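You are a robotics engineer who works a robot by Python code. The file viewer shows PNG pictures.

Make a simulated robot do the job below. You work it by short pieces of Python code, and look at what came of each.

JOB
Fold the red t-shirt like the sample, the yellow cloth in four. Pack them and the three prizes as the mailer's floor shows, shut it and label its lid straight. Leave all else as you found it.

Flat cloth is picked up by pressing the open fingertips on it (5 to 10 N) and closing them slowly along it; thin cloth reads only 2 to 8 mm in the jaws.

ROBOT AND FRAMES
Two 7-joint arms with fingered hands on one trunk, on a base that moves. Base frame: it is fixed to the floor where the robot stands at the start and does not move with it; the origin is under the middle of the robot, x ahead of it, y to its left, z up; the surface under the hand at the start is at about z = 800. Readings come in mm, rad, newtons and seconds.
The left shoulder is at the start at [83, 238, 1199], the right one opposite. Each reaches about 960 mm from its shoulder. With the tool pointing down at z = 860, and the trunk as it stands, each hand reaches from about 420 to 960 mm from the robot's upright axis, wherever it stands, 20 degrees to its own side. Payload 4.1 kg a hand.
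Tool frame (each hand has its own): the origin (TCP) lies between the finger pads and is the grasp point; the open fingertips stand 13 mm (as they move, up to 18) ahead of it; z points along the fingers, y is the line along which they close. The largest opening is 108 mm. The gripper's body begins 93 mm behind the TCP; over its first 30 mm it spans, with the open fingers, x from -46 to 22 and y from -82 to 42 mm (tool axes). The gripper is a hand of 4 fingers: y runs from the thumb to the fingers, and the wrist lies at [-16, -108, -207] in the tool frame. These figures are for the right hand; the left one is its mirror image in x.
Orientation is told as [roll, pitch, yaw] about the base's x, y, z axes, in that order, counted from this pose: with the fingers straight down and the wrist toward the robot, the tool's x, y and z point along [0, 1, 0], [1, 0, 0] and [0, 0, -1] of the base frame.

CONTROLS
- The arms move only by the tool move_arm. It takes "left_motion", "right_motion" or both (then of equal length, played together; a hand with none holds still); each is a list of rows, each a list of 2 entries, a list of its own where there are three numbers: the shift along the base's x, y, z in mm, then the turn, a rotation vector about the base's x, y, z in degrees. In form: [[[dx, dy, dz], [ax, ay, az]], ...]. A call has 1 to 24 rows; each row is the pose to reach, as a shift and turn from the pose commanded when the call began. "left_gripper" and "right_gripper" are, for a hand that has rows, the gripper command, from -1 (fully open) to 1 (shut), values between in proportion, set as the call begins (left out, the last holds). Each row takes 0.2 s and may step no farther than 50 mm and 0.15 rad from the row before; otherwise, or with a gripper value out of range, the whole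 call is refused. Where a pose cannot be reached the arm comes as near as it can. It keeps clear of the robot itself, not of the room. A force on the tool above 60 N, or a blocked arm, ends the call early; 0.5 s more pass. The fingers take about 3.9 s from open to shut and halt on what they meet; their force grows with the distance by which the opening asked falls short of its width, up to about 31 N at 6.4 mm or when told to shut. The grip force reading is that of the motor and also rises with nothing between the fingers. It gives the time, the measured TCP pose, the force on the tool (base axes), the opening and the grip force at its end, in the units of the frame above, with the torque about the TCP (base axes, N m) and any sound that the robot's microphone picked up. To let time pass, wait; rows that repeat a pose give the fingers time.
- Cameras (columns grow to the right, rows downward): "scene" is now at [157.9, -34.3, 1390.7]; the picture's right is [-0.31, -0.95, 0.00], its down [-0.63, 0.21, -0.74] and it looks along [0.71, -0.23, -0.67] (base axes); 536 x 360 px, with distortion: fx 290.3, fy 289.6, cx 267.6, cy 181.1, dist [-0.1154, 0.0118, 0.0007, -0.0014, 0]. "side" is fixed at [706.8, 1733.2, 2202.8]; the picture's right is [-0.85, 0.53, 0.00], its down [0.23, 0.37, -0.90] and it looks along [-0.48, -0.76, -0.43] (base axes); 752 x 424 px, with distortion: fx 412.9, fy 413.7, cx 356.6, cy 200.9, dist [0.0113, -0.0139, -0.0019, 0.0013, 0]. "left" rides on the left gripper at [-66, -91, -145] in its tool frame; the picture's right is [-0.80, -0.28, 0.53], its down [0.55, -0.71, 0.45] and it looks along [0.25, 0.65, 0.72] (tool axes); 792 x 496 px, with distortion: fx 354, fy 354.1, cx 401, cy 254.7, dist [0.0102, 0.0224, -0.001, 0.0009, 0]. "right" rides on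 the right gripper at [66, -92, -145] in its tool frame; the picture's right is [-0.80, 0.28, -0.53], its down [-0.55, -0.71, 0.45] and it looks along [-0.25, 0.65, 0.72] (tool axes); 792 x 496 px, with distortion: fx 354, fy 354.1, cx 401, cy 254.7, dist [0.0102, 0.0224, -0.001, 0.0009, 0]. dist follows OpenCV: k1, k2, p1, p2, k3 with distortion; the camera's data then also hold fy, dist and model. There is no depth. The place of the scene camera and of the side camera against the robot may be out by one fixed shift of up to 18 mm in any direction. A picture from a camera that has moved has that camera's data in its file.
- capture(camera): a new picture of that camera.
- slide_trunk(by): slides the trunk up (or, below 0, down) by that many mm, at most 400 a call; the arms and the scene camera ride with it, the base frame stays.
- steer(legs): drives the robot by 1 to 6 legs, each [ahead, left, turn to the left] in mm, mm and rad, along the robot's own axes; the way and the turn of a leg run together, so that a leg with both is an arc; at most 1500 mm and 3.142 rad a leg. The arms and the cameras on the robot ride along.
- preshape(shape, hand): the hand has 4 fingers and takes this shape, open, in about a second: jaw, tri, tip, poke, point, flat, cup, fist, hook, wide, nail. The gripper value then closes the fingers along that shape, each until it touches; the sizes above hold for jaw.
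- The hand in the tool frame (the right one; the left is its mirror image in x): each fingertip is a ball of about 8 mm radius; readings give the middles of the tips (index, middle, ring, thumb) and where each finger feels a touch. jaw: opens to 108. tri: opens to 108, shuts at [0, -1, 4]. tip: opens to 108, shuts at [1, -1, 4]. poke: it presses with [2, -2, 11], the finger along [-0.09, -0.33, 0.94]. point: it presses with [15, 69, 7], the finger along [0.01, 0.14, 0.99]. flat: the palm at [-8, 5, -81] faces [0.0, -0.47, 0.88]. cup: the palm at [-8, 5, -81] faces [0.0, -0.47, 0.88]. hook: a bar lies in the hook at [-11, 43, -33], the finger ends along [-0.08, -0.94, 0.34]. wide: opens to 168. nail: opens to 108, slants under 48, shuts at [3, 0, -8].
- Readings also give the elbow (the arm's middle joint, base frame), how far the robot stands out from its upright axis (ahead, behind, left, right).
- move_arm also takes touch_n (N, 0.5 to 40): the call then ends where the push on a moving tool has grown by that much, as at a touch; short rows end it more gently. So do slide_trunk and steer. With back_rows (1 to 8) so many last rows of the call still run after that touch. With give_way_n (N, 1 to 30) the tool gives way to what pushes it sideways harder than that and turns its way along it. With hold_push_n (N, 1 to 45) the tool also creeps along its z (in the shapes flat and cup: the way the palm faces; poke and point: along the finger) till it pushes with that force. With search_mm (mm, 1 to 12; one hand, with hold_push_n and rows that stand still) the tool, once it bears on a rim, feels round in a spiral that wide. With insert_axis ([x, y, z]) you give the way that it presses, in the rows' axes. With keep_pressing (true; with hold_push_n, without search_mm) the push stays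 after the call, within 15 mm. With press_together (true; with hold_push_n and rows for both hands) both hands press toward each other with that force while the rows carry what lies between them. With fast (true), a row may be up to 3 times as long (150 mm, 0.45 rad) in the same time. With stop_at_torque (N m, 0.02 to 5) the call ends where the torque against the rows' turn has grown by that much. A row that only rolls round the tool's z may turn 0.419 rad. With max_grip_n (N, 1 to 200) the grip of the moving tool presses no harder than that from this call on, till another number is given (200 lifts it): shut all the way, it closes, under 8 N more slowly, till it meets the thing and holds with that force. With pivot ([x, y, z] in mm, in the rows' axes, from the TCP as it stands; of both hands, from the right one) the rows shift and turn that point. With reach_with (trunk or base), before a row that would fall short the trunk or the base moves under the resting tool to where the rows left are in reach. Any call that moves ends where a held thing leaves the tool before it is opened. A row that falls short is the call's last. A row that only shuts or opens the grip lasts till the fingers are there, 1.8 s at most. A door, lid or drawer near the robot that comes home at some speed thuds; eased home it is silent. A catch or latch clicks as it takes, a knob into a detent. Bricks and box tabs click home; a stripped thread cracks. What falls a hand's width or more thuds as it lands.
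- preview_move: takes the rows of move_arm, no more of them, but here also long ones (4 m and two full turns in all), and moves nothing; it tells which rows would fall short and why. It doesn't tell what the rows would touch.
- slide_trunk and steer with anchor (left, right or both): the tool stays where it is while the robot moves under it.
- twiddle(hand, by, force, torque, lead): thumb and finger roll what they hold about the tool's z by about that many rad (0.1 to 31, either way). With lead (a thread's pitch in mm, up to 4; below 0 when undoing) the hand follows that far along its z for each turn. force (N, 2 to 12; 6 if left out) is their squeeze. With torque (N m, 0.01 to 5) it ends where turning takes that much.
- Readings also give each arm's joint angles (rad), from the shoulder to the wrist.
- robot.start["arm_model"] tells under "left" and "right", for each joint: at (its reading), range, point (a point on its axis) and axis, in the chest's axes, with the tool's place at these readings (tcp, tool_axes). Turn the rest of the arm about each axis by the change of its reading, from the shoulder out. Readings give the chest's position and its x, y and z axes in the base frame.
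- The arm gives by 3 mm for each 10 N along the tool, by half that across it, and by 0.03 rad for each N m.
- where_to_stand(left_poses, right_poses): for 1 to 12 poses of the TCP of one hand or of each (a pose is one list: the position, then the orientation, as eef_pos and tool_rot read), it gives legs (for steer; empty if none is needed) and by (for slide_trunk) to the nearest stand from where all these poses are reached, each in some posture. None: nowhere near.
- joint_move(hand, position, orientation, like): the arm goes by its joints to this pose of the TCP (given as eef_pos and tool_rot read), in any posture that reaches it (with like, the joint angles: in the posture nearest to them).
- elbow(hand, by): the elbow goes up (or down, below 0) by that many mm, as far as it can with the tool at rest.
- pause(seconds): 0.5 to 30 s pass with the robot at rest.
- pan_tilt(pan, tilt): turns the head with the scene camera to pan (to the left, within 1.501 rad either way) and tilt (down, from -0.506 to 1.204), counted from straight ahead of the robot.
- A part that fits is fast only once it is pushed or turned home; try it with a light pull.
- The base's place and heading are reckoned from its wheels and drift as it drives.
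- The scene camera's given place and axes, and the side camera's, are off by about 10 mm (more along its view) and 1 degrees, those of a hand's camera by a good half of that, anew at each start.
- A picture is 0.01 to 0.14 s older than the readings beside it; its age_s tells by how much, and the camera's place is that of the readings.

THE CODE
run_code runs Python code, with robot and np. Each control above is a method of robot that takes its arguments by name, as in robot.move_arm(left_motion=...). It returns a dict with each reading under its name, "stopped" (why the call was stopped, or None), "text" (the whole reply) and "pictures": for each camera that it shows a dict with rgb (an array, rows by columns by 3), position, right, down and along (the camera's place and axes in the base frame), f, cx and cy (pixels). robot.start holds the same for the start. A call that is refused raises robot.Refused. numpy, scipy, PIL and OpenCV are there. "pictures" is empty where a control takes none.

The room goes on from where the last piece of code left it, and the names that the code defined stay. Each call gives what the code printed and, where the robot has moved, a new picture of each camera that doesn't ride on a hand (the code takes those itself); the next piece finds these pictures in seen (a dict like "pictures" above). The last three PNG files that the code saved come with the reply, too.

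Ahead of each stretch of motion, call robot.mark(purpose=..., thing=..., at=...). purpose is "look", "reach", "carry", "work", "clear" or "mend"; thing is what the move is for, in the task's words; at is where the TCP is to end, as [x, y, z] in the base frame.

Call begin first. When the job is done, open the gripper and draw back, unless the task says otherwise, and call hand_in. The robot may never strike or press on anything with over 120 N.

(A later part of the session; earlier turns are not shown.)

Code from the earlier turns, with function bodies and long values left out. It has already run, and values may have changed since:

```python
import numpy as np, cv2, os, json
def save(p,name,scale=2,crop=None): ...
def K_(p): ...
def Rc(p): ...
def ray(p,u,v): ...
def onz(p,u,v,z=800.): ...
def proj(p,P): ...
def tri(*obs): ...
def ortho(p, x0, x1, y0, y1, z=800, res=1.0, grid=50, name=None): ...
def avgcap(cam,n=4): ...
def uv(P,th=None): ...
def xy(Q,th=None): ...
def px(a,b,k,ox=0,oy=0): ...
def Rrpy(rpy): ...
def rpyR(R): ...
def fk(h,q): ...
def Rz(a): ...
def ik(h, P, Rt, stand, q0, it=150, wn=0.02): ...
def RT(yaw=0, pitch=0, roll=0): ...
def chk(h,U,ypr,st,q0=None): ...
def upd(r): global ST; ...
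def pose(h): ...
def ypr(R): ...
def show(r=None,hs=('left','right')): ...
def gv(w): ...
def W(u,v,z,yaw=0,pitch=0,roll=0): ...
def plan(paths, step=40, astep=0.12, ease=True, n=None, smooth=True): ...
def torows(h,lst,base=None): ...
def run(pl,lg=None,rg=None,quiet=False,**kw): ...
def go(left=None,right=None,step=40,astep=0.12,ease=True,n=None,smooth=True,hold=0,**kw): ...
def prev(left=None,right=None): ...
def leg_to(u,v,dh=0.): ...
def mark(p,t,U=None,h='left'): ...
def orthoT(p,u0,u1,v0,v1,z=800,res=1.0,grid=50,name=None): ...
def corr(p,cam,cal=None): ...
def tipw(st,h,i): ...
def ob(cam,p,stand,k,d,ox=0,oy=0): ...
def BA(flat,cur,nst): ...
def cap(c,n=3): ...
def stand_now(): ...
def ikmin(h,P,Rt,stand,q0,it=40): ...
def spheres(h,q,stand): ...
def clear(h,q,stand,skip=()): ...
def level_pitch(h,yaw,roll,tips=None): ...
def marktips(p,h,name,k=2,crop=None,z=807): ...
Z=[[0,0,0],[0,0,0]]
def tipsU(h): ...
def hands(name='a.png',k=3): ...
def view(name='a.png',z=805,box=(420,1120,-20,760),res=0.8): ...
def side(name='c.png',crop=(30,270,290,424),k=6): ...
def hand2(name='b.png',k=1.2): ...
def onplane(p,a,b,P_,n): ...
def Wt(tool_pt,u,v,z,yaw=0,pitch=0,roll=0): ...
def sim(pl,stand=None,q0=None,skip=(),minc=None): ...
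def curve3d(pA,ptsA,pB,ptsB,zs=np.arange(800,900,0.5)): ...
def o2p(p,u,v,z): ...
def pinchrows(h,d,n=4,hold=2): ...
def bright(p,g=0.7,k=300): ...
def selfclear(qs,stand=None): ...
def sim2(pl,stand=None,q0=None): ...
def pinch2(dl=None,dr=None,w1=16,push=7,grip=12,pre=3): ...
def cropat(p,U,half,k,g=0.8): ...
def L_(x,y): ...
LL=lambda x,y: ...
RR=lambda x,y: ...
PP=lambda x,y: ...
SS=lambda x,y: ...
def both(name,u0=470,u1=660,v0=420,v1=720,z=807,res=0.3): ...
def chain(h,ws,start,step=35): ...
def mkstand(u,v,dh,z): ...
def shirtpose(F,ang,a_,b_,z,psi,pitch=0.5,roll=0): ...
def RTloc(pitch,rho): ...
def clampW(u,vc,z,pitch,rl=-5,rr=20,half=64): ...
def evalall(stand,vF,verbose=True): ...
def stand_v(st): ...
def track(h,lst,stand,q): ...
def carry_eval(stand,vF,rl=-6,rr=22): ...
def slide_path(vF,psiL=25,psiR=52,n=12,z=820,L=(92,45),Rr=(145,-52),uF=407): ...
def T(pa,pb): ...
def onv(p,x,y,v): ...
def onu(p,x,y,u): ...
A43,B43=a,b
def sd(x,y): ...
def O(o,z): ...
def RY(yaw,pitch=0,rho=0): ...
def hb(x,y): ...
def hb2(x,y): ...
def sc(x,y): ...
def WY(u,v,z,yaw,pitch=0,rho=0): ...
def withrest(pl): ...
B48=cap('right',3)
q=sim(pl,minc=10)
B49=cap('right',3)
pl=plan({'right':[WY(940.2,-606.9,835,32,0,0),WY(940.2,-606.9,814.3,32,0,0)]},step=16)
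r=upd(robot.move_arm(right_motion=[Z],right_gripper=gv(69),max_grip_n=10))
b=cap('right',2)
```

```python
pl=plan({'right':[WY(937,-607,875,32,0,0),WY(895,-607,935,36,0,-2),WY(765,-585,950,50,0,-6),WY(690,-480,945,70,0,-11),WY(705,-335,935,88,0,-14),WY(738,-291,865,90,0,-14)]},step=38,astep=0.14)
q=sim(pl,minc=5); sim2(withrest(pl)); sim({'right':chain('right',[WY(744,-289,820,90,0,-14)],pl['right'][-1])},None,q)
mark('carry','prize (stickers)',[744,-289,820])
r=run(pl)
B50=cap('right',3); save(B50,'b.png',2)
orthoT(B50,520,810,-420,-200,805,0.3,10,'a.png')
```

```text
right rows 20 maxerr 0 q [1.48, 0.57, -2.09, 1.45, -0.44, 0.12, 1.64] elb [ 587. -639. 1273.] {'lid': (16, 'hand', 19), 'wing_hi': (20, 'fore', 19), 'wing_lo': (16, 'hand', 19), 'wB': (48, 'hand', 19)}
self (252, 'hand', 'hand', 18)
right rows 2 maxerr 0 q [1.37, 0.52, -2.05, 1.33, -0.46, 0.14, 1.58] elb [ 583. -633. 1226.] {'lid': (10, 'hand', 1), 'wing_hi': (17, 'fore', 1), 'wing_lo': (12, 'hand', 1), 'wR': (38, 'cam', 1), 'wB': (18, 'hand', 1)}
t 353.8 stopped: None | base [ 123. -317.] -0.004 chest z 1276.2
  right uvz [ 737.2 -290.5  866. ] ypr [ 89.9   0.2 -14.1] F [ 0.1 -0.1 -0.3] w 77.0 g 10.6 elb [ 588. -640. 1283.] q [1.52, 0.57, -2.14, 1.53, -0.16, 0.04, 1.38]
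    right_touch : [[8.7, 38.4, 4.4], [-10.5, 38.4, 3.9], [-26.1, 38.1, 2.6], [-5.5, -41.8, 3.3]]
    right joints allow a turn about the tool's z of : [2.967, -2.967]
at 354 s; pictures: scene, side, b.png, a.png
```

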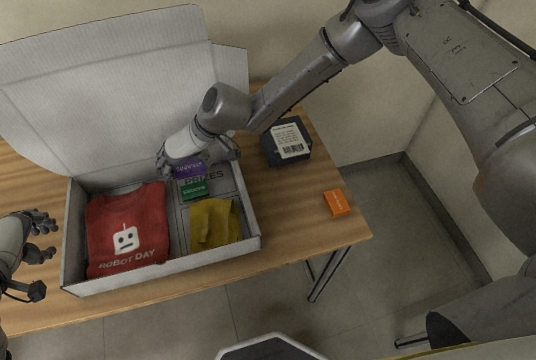

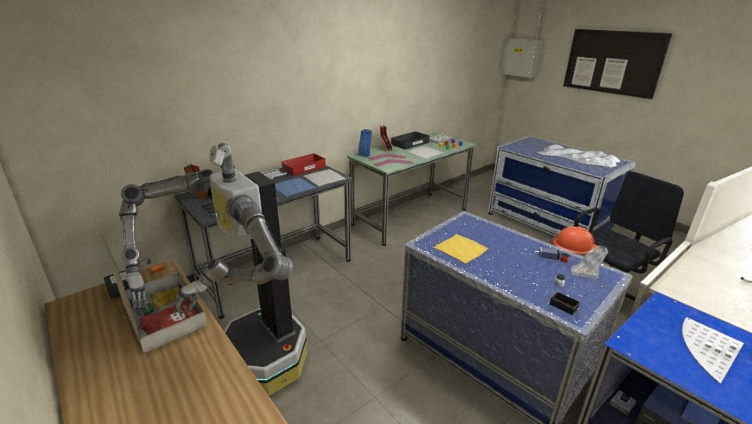

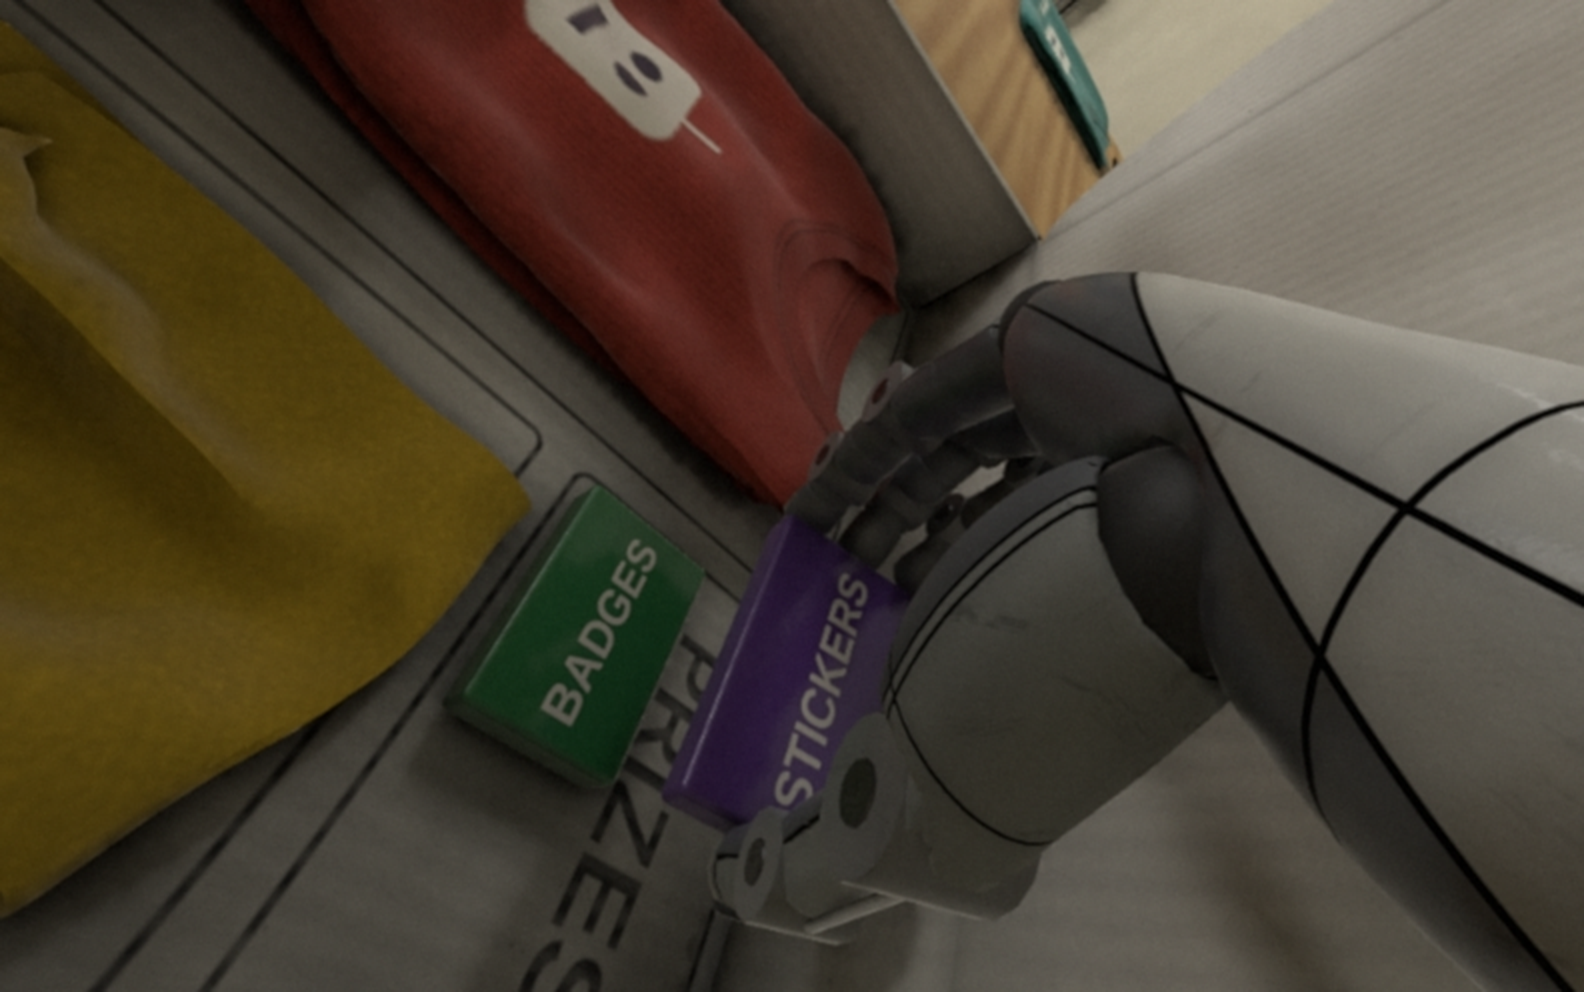

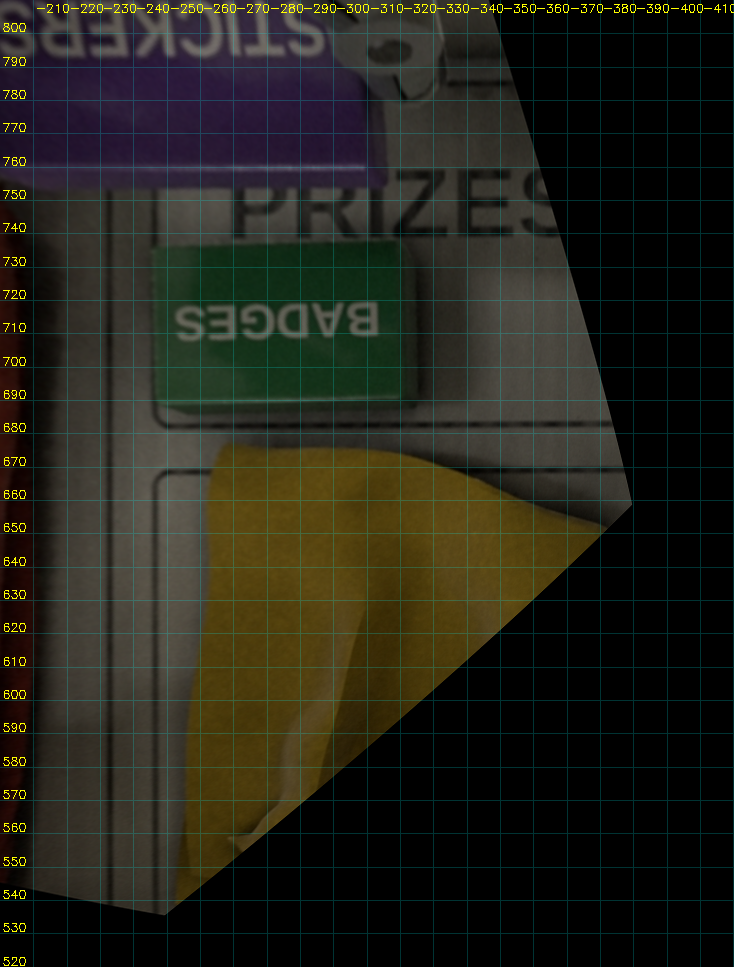

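```python
pl=plan({'right':[WY(745,-289,838,90,0,-14),WY(745.5,-289,820.5,90,0,-14)]},step=12)
r=run(pl)
assert not r['stopped'] and abs(r['right_contact_force'][2])<8
mark('clear','prize (stickers)',[690,-320,925])
r=upd(robot.move_arm(right_motion=[Z],right_gripper=gv(87))); show(r,['right'])
pl=plan({'right':[WY(742,-289,848,90,0,-14),WY(680,-305,922,84,0,-12)]},step=25)
sim(pl)
r=run(pl)
B51=cap('right',3); save(B51,'b.png',2)
orthoT(B51,500,810,-420,-200,810,0.3,10,'a.png')
```

```text
t 356.0 stopped: None | base [ 123. -317.] -0.004 chest z 1276.2
  right uvz [ 747.2 -289.8  820.1] ypr [ 90.4   0.1 -14. ] F [ 0.3 -0.7 -0.6] w 76.4 g 9.9 elb [ 585. -633. 1236.] q [1.41, 0.52, -2.11, 1.4, -0.16, 0.08, 1.31]
    right_touch : [[9.0, 38.1, 4.2], [-9.7, 37.9, 4.4], [-27.2, 37.4, 1.5], [-4.6, -41.2, 3.0]]
    right joints allow a turn about the tool's z of : [3.316, -2.793]
t 357.2 stopped: None | base [ 123. -317.] -0.004 chest z 1276.2
  right uvz [ 746.7 -289.4  820.2] ypr [ 90.4   0.1 -14. ] F [ 0.4 -1.  -0.3] w 88.9 g 0.1 elb [ 585. -633. 1236.] q [1.41, 0.52, -2.11, 1.4, -0.16, 0.08, 1.31]
    left_mean force : [2.79, -1.95, 0.86]
    right_mean force : [0.39, -0.68, -0.45]
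    right joints allow a turn about the tool's z of : [3.316, -2.793]
right rows 6 maxerr 0 q [1.67, 0.67, -2.23, 1.84, -0.11, -0.14, 1.5] elb [ 580. -654. 1352.] {'lid': (9, 'hand', 0), 'wing_hi': (16, 'hand', 0), 'wing_lo': (9, 'hand', 0), 'wR': (53, 'cam', 0), 'wB': (24, 'hand', 0)}
t 358.9 stopped: None | base [ 123. -317.] -0.004 chest z 1275.4
  right uvz [ 680.  -305.3  922.6] ypr [ 83.9  -0.4 -12.1] F [0.9 0.2 0.7] w 88.3 g 0.0 elb [ 580. -650. 1360.] q [1.71, 0.65, -2.25, 1.84, -0.2, -0.14, 1.61]
    right joints allow a turn about the tool's z of : [2.443, -3.316]
at 359 s; pictures: scene, side, b.png, a.png
```

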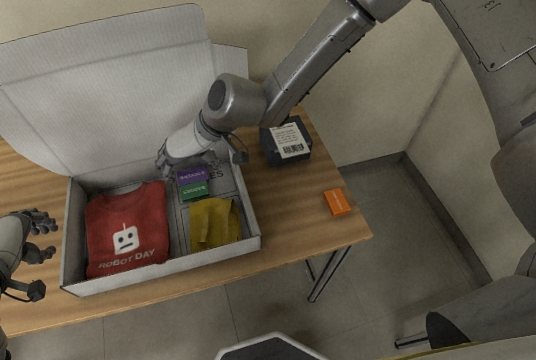

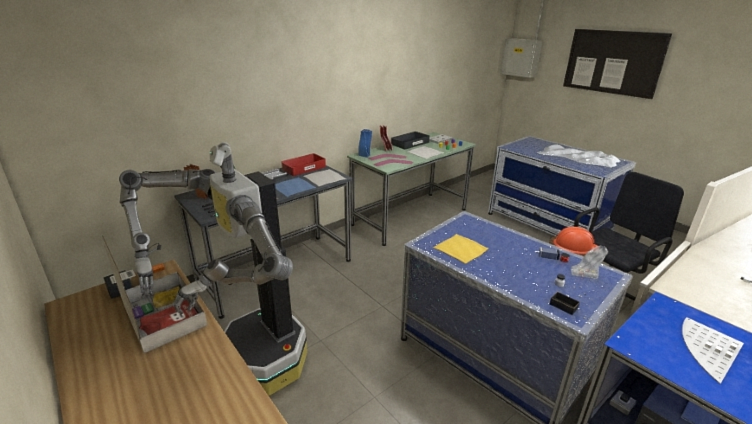

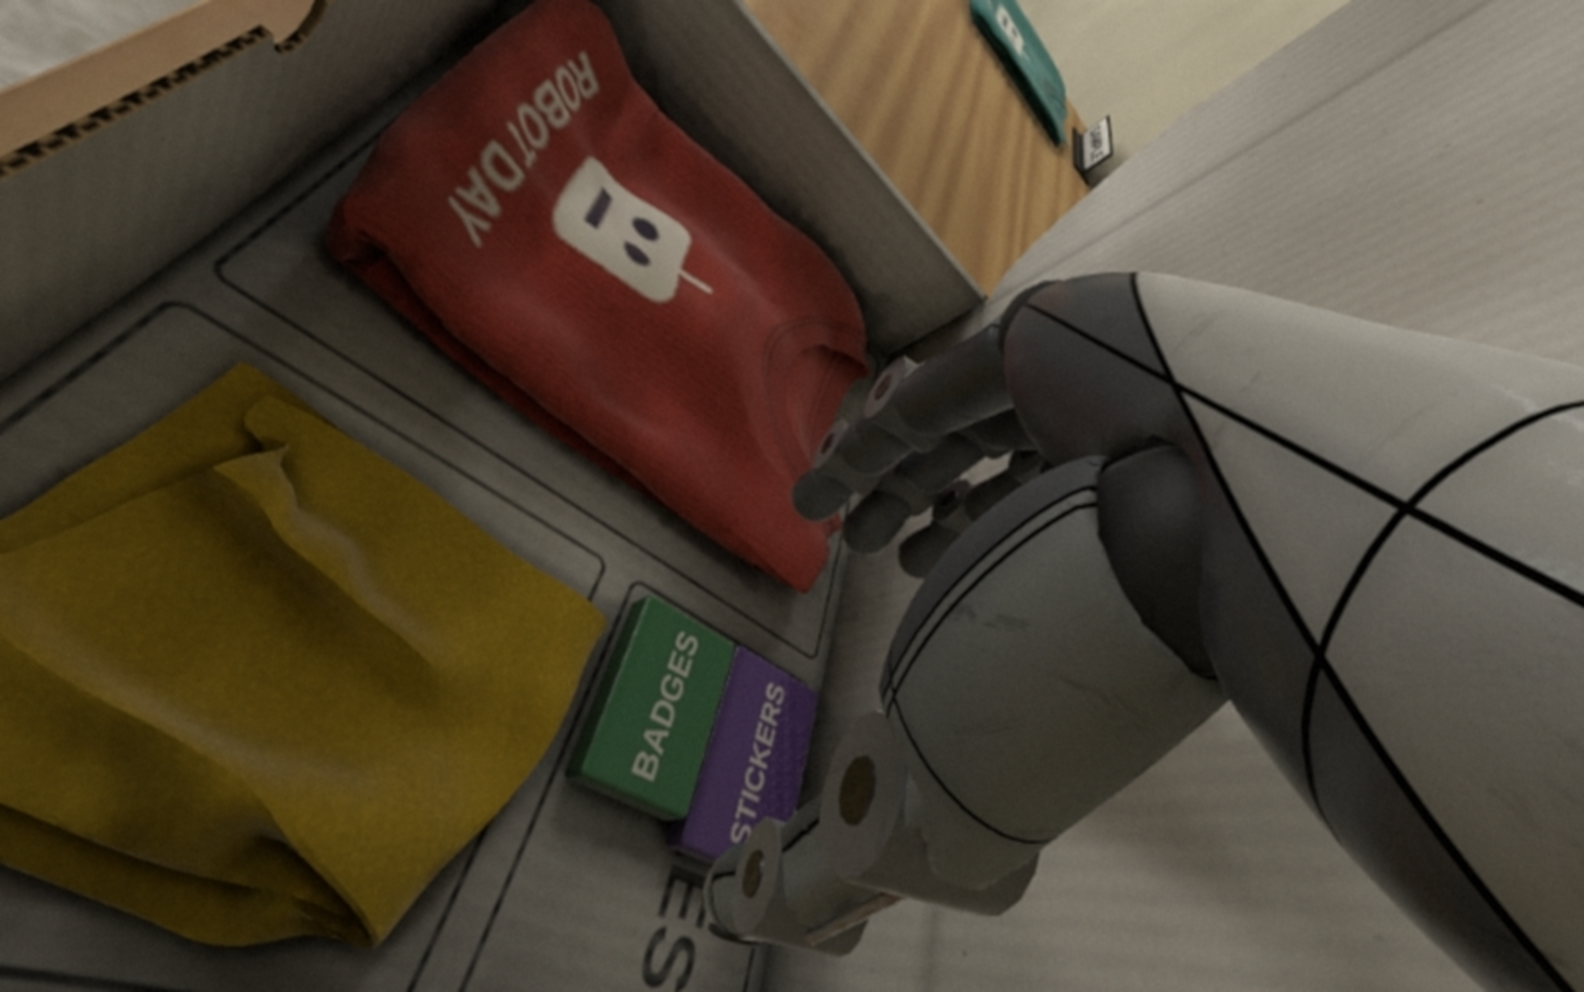

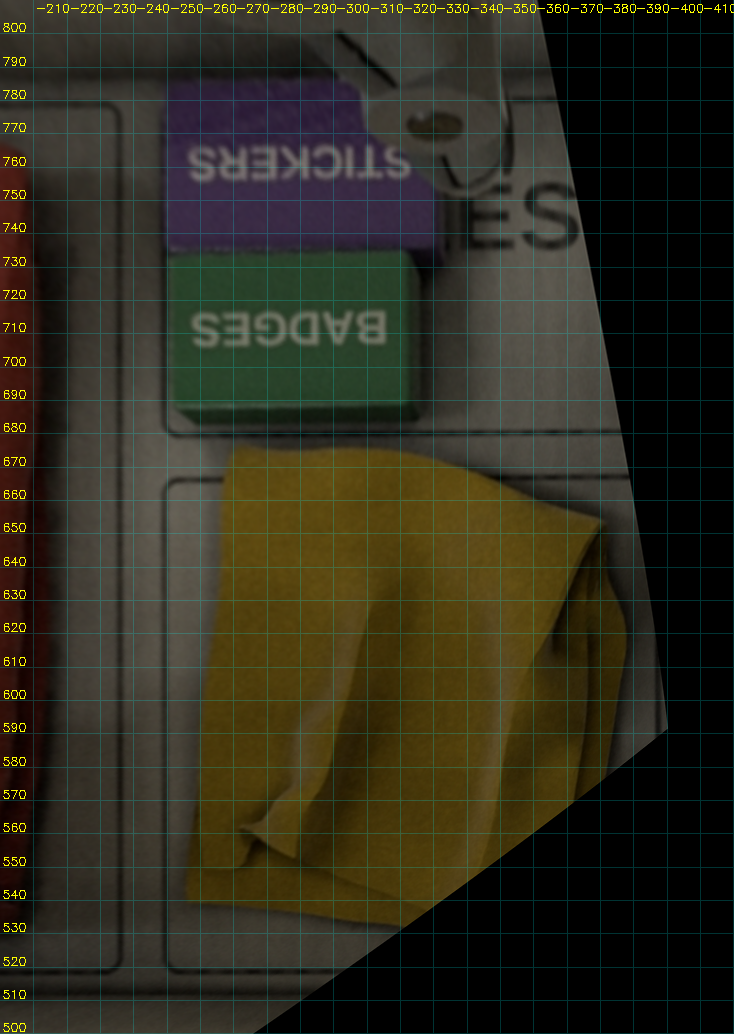

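```python
B51=cap('right',6)
im=B51['rgb'][160:496,0:330].astype(np.float32); im=np.clip((im-15)*2.2,0,255).astype(np.uint8); save(im,'a.png',4)
p=cap('scene',6); im=p['rgb'][185:260,175:260].astype(np.float32); im=np.clip((im-10)*1.9,0,255).astype(np.uint8); save(im,'b.png',12)
im=B43['rgb'][340:496,460:700].astype(np.float32); im=np.clip((im-15)*1.8,0,255).astype(np.uint8); save(im,'c.png',5)
```

```text
at 359 s; pictures: a.png, b.png, c.png
```

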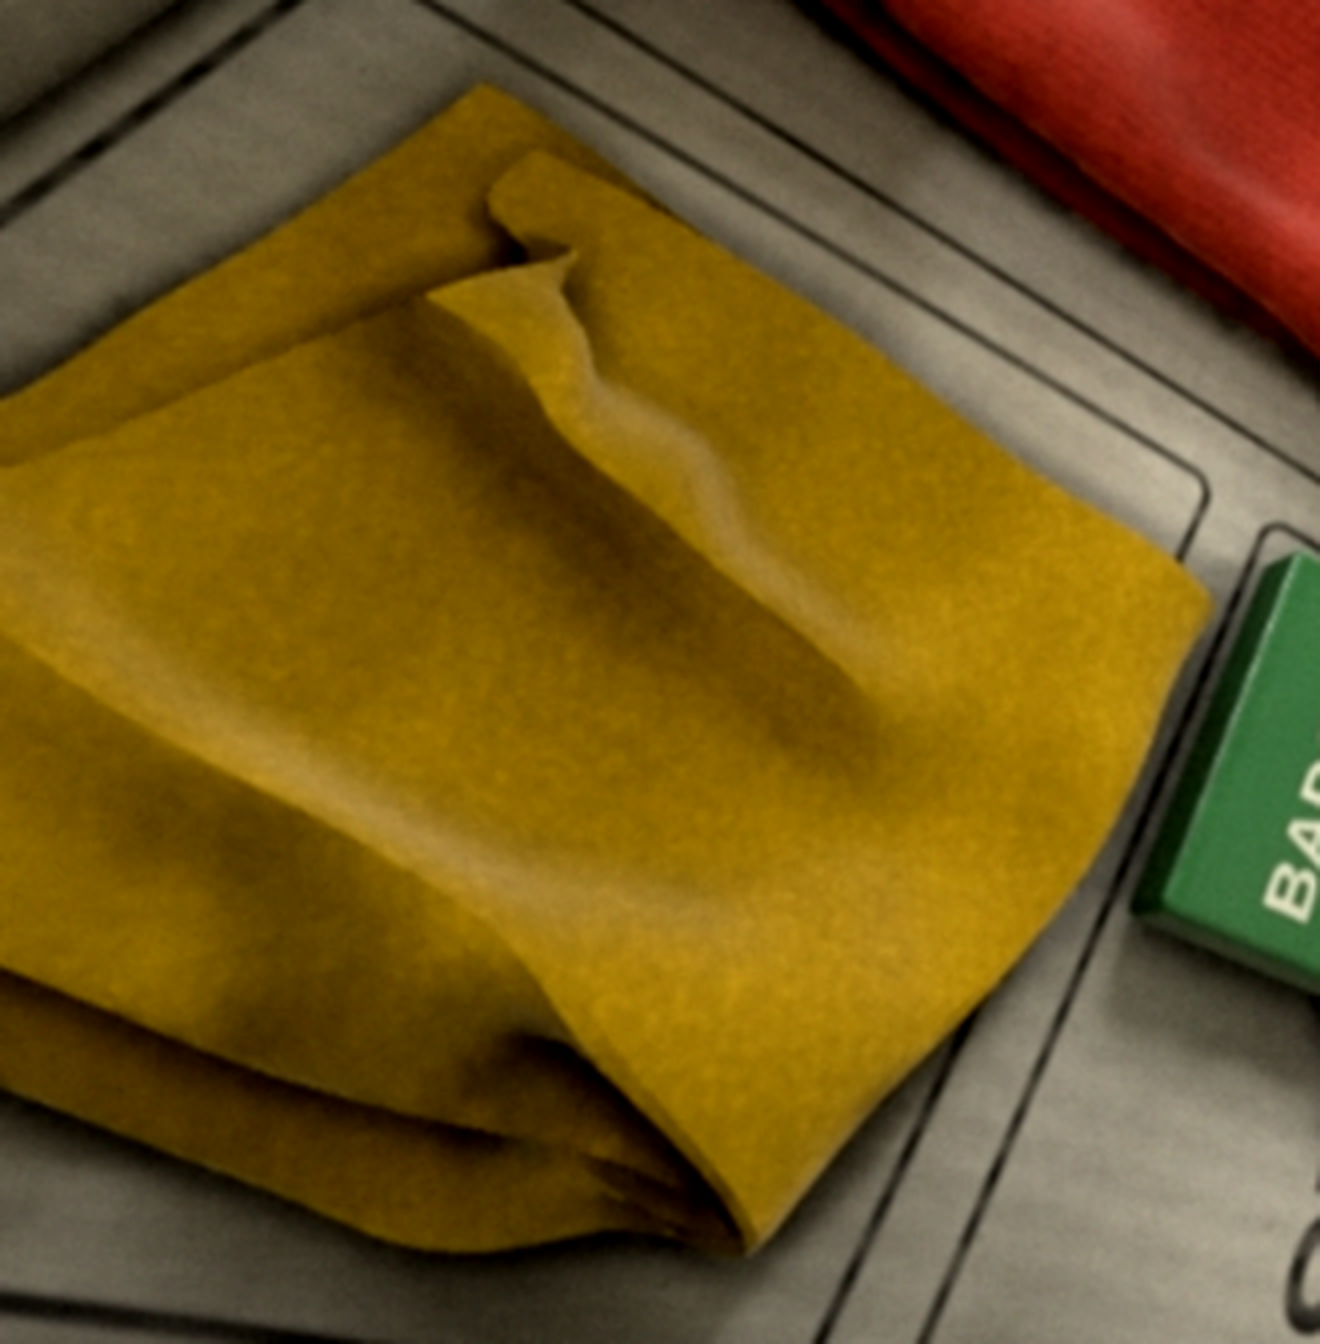

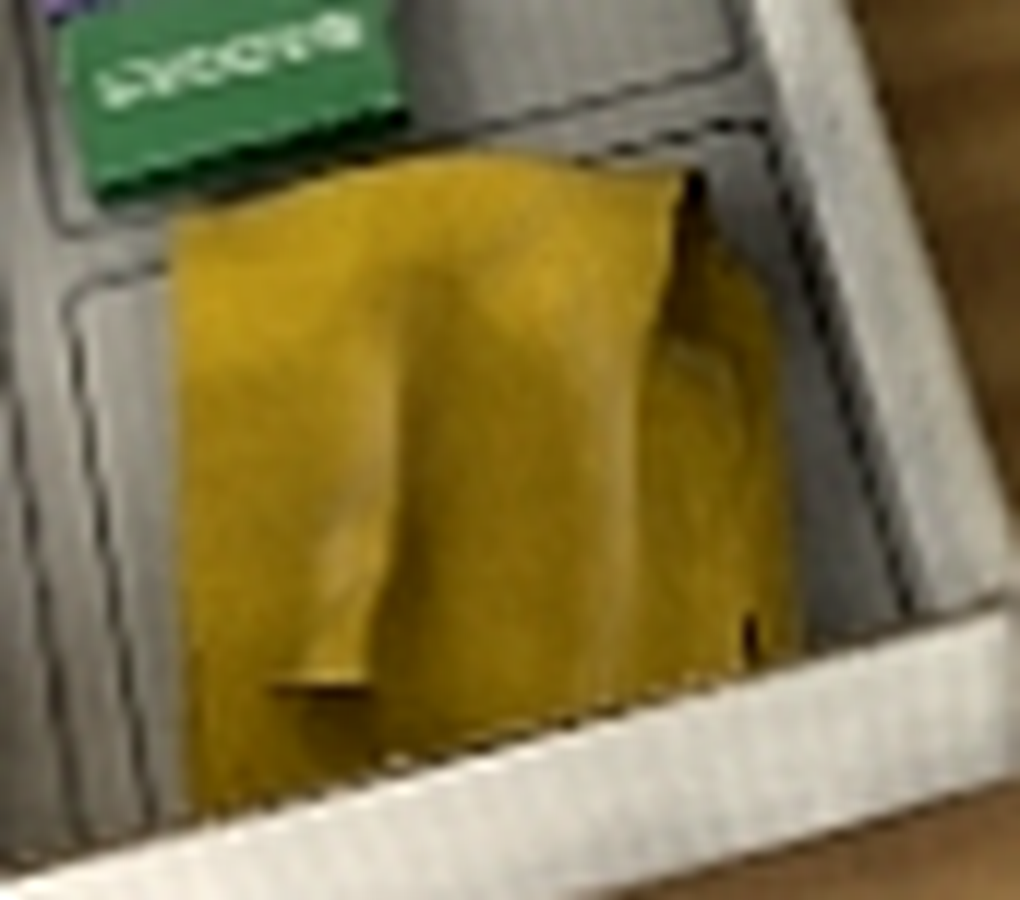

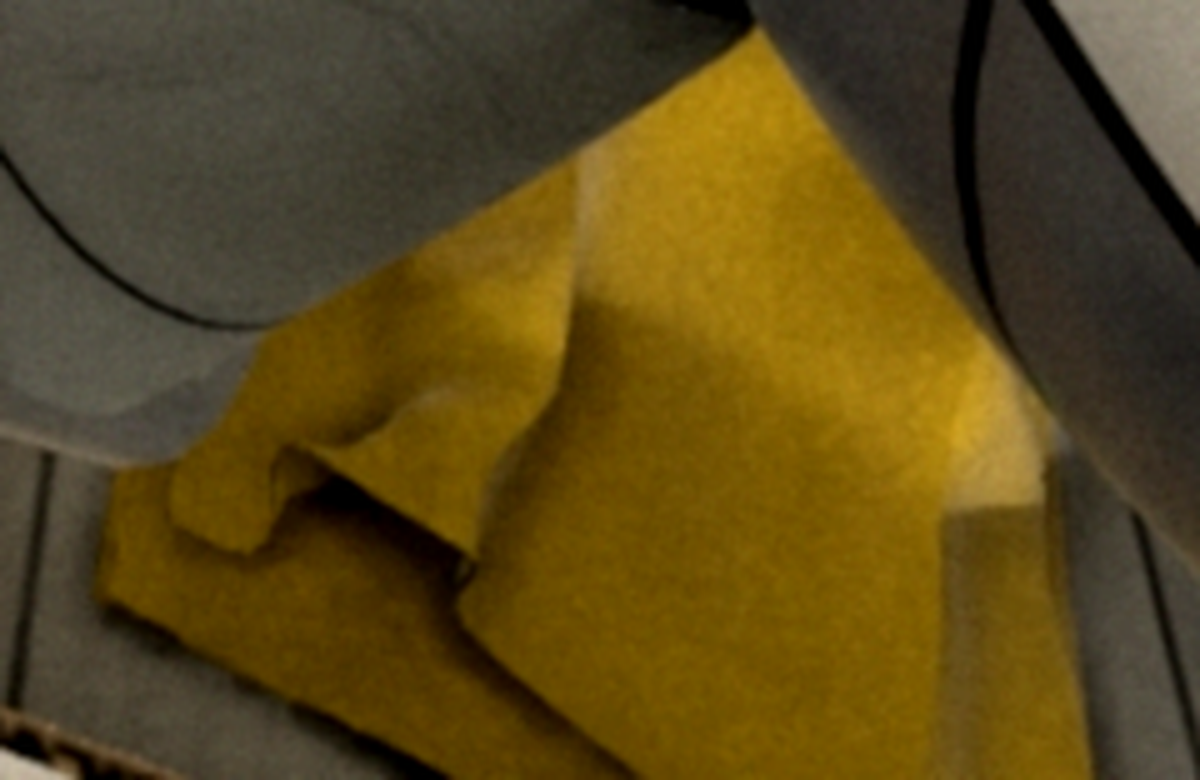

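```python
pl=plan({'right':[WY(625,-395,935,60,0,-8)]},step=35,astep=0.14)
q=sim(pl,minc=10)
pl2={'right':chain('right',[WY(580,-540,925,25,0,-8),WY(571,-620,875,0,2,-8),WY(571,-620,820,0,2,-8)],pl['right'][-1])}
sim(pl2,None,q)
mark('reach','prize (cube puzzle)',[571,-620,820])
r=run(pl)
B52=cap('right',6); im=np.clip((B52['rgb'].astype(np.float32)-15)*2.0,0,255).astype(np.uint8); save(im,'b.png',3,(0,120,450,496))
q_=dict(B52); q_['rgb']=im; orthoT(q_,500,700,-410,-230,810,0.2,10,'a.png')
```

```text
right rows 4 maxerr 0 q [1.69, 0.88, -2.33, 2.19, -0.07, -0.51, 1.69] elb [ 546. -728. 1373.] {}
right rows 12 maxerr 0 q [0.95, 1.23, -2.02, 2.26, -0.14, -1.19, 1.98] elb [ 406. -877. 1219.] {}
t 360.1 stopped: None | base [ 123. -317.] -0.004 chest z 1275.4
  right uvz [ 625.4 -395.   934.9] ypr [60.3  0.5 -7.8] F [ 1.2 -0.8 -1. ] w 88.3 g 0.1 elb [ 547. -726. 1378.] q [1.71, 0.87, -2.35, 2.19, -0.12, -0.51, 1.74]
    right joints allow a turn about the tool's z of : [1.92, -4.538]
at 360 s; pictures: scene, side, b.png, a.png
```

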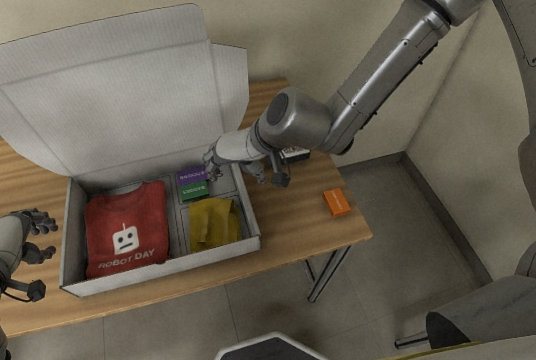

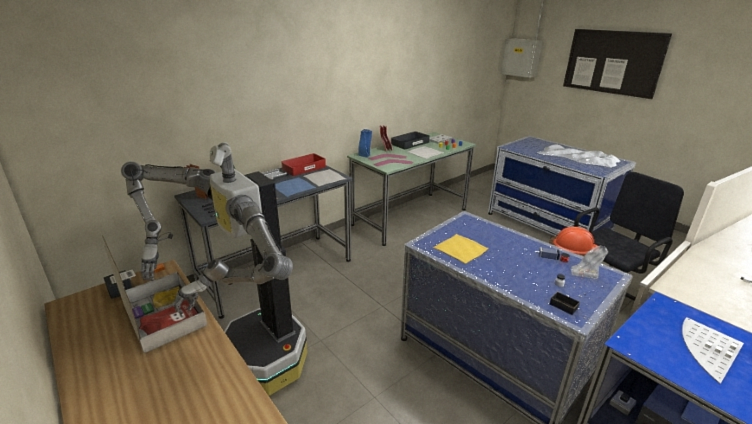

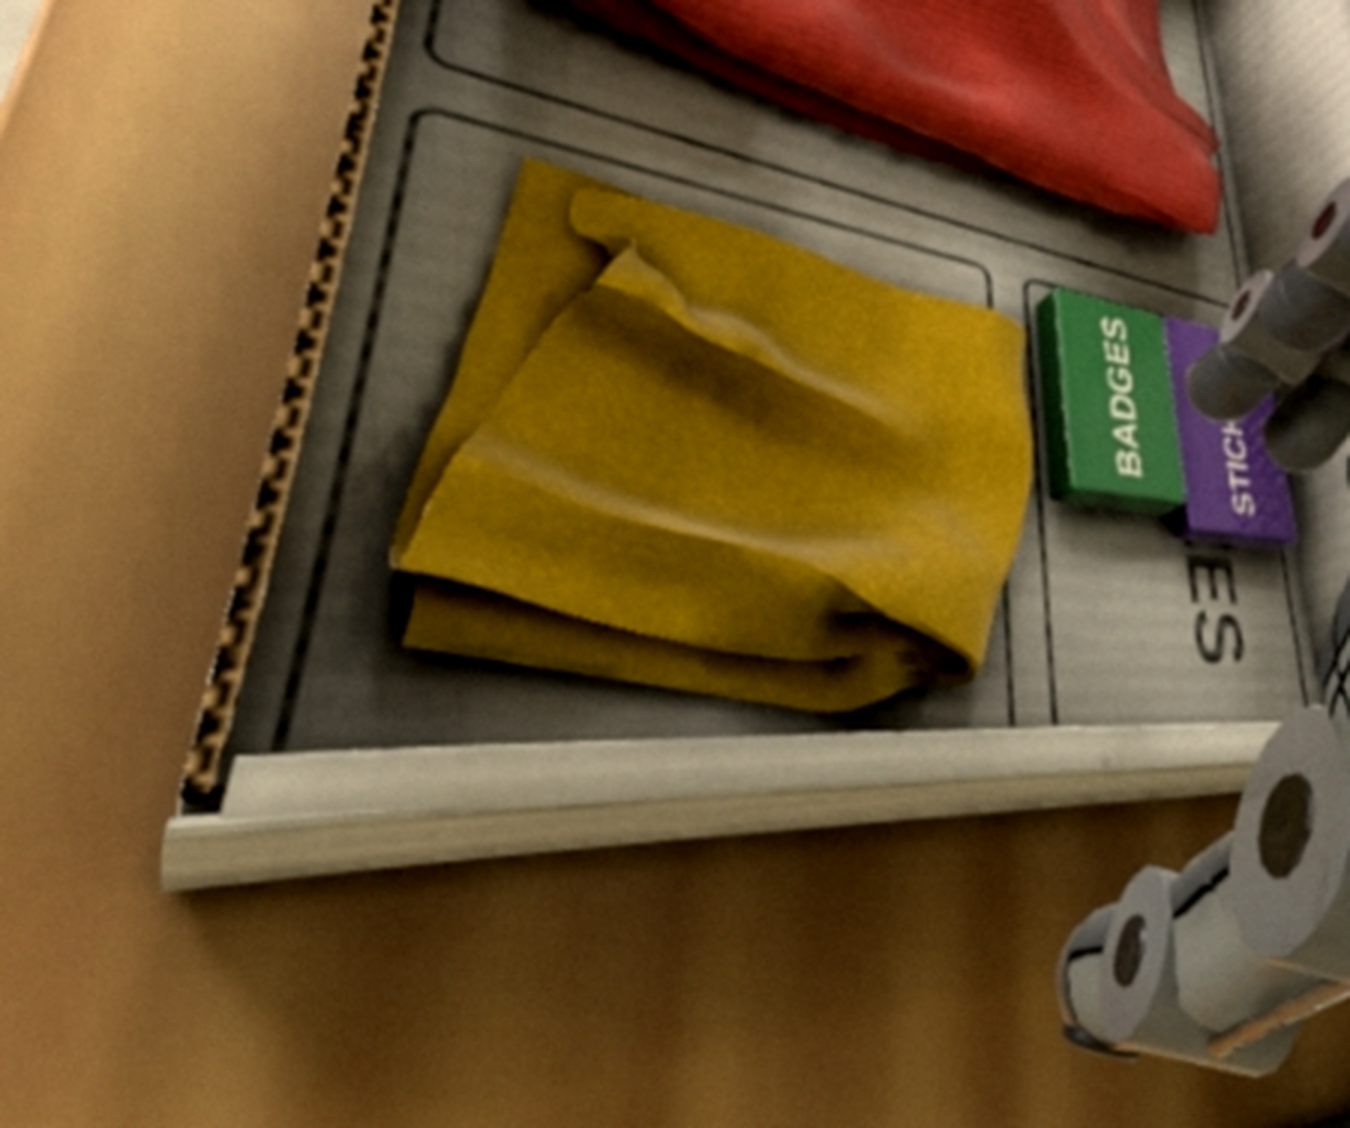

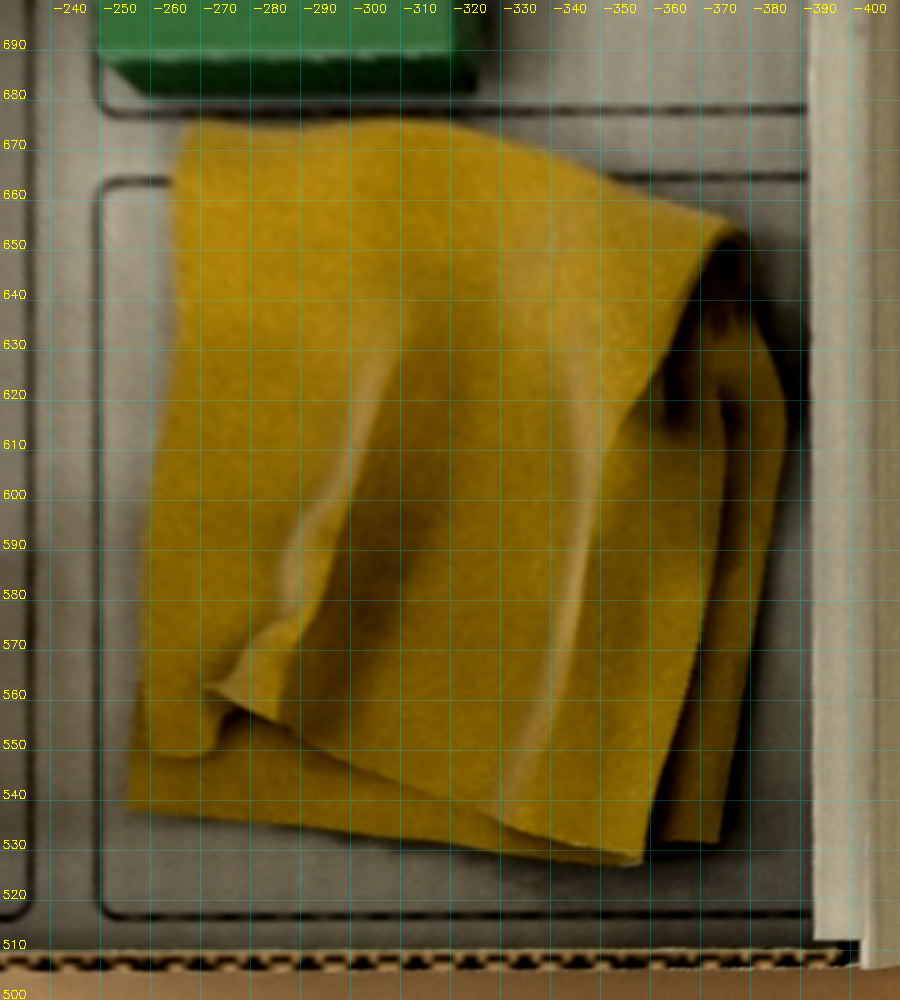

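```python
pl=plan({'right':[WY(590,-535,930,26,0,-7),WY(573,-620,878,0,0,-7)]},step=35,astep=0.14)
q=sim(pl,minc=10)
r=run(pl)
B53=cap('right',3); save(B53,'b.png',1.5)
orthoT(B53,510,640,-690,-570,824,0.2,10,'a.png'); print(uv(B53['position']))
```

```text
right rows 10 maxerr 0 q [1.13, 1.32, -2.1, 2.39, -0.02, -1.16, 1.95] elb [ 406. -884. 1276.] {}
t 363.0 stopped: None | base [ 123. -317.] -0.004 chest z 1276.0
  right uvz [ 572.4 -619.2  878. ] ypr [ 0.  -0.4 -6.9] F [ 0.2 -1.4  0.9] w 88.3 g 0.1 elb [ 420. -878. 1288.] q [1.22, 1.3, -2.2, 2.4, -0.03, -1.16, 2.01]
    right joints allow a turn about the tool's z of : [1.222, -6.283]
[ 486.6 -541.2 1012.1]
at 363 s; pictures: scene, side, b.png, a.png
```

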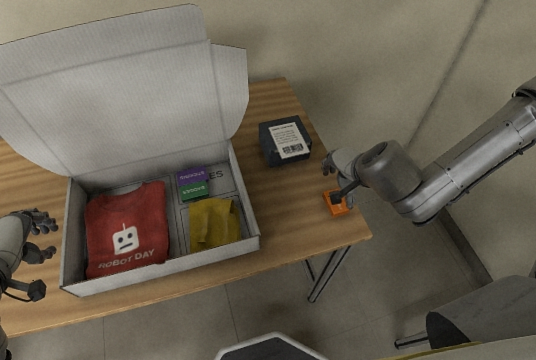

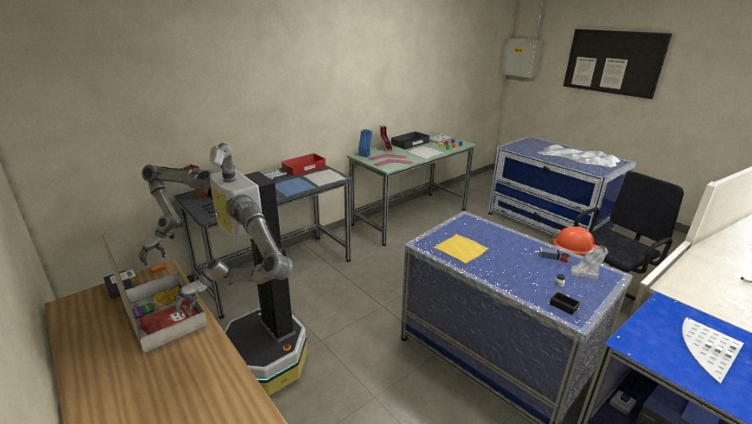

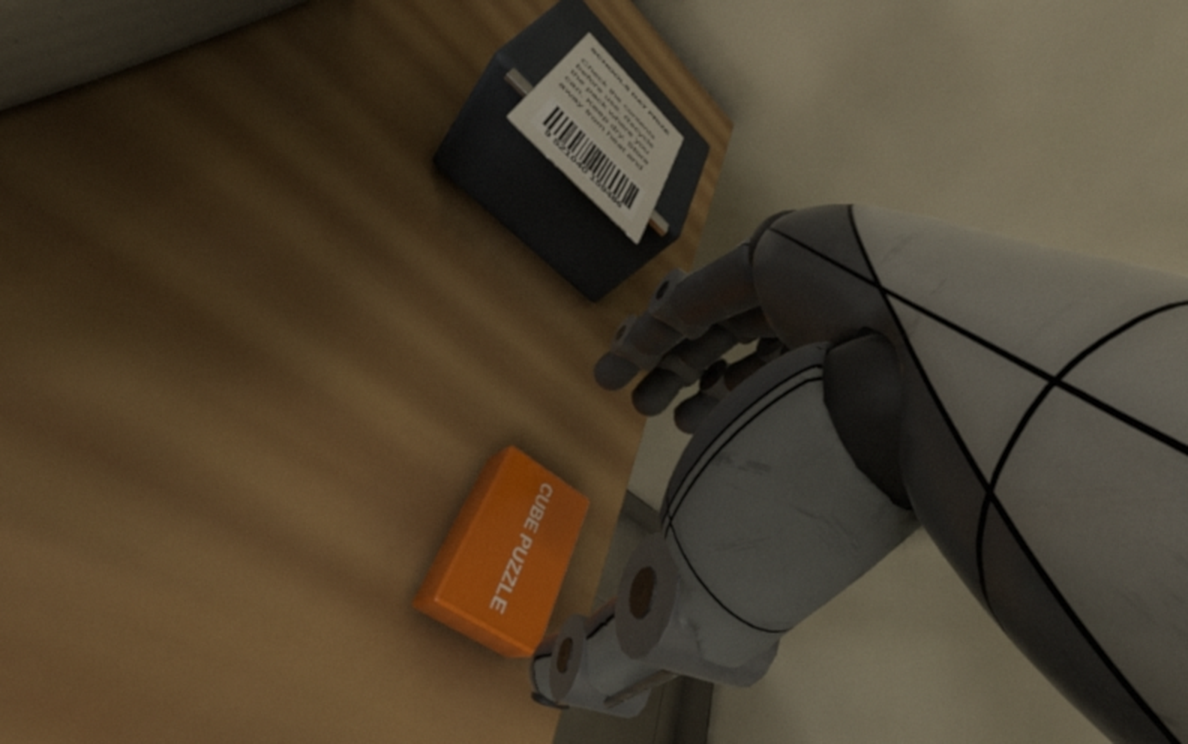

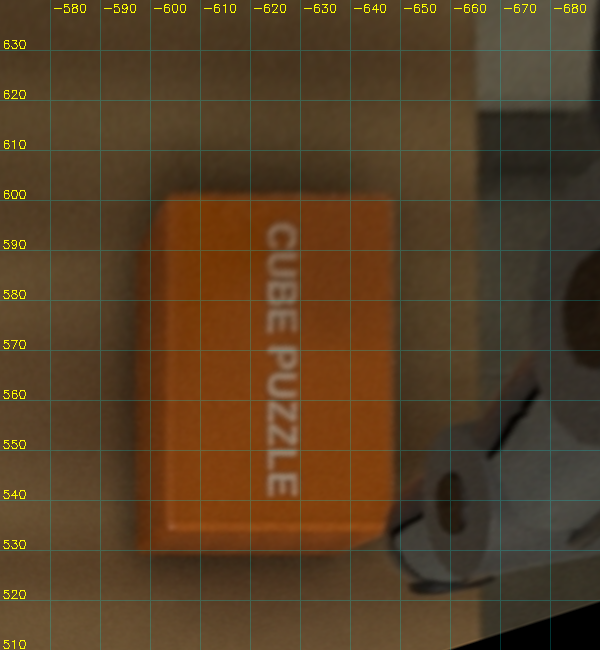

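```python
pl=plan({'right':[WY(568,-617,840,0,2,-7),WY(568,-617,817.3,0,3,-7)]},step=18)
sim(pl,minc=5)
r=run(pl)
r=upd(robot.move_arm(right_motion=[Z],right_gripper=gv(57),max_grip_n=10)); show(r,['right']); print(tipsU('right'))
assert 60<r['right_gripper_width']<70 and r['right_grasp_force']>6
pl=plan({'right':[WY(572,-612,868,0,3,-7),WY(600,-540,925,0,4,-7),WY(670,-385,932,0,5,-7),WY(712,-354,868,0,4,-7)]},step=35)
q=sim(pl,minc=5); sim({'right':chain('right',[WY(719,-354,820.5,0,3,-7)],pl['right'][-1])},None,q)
mark('carry','prize (cube puzzle)',[719,-354,820])
r=run(pl)
B54=cap('right',3); save(B54,'b.png',1.5)
orthoT(B54,620,810,-420,-200,805,0.3,10,'a.png')
```

```text
right rows 4 maxerr 0 q [0.96, 1.22, -2.06, 2.25, -0.19, -1.19, 2.03] elb [ 409. -876. 1219.] {}
t 364.2 stopped: None | base [ 123. -317.] -0.004 chest z 1274.9
  right uvz [ 568.1 -616.9  816.8] ypr [-0.1  3.  -7.2] F [ 0.7 -0.2  1.2] w 88.3 g 0.1 elb [ 423. -872. 1227.] q [1.03, 1.2, -2.14, 2.26, -0.19, -1.21, 2.08]
    right joints allow a turn about the tool's z of : [1.222, -6.109]
t 365.7 stopped: None | base [ 123. -317.] -0.004 chest z 1274.8
  right uvz [ 568.2 -616.8  817.1] ypr [ 0.   2.9 -7.2] F [ 0.9 -0.5  1.3] w 63.3 g 9.8 elb [ 423. -872. 1227.] q [1.03, 1.2, -2.14, 2.26, -0.19, -1.21, 2.08]
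    left_mean force : [-0.14, -0.67, 2.15]
    right_mean force : [0.68, -0.29, 1.21]
    right_touch : [[9.2, 31.8, 3.1], [-8.9, 32.3, 3.6], [-27.6, 32.1, 0.0], [-4.1, -35.8, 3.4]]
    right joints allow a turn about the tool's z of : [1.222, -6.109]
[[605.0, -608.2, 814.5], [606.2, -625.6, 816.3], [607.6, -643.8, 823.2], [525.8, -621.3, 812.9]]
right rows 14 maxerr 0 q [1.21, 0.57, -1.76, 1.94, 0.4, -1.45, 1.89] elb [ 563. -665. 1179.] {'lid': (17, 'hand', 13), 'wing_hi': (22, 'hand', 13), 'wing_lo': (17, 'hand', 13), 'wR': (44, 'hand', 13), 'wB': (52, 'hand', 13)}
right rows 2 maxerr 0 q [1.14, 0.53, -1.78, 1.81, 0.36, -1.37, 1.88] elb [ 555. -657. 1149.] {'lid': (8, 'hand', 1), 'wing_hi': (33, 'hand', 0), 'wing_lo': (10, 'hand', 1), 'wR': (12, 'hand', 1), 'wB': (17, 'hand', 1)}
t 369.2 stopped: None | base [ 123. -317.] -0.004 chest z 1276.1
  right uvz [ 712.5 -353.6  867.6] ypr [-0.2  4.2 -7. ] F [ 0.5 -0.2 -0.3] w 62.9 g 10.3 elb [ 577. -653. 1214.] q [1.32, 0.56, -1.88, 1.95, 0.44, -1.4, 2.02]
    right_touch : [[9.3, 32.0, 3.9], [-9.2, 32.0, 4.7], [-27.1, 31.6, 0.0], [-4.2, -36.2, 3.2]]
    right joints allow a turn about the tool's z of : [1.396, -4.712]
at 369 s; pictures: scene, side, b.png, a.png
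```

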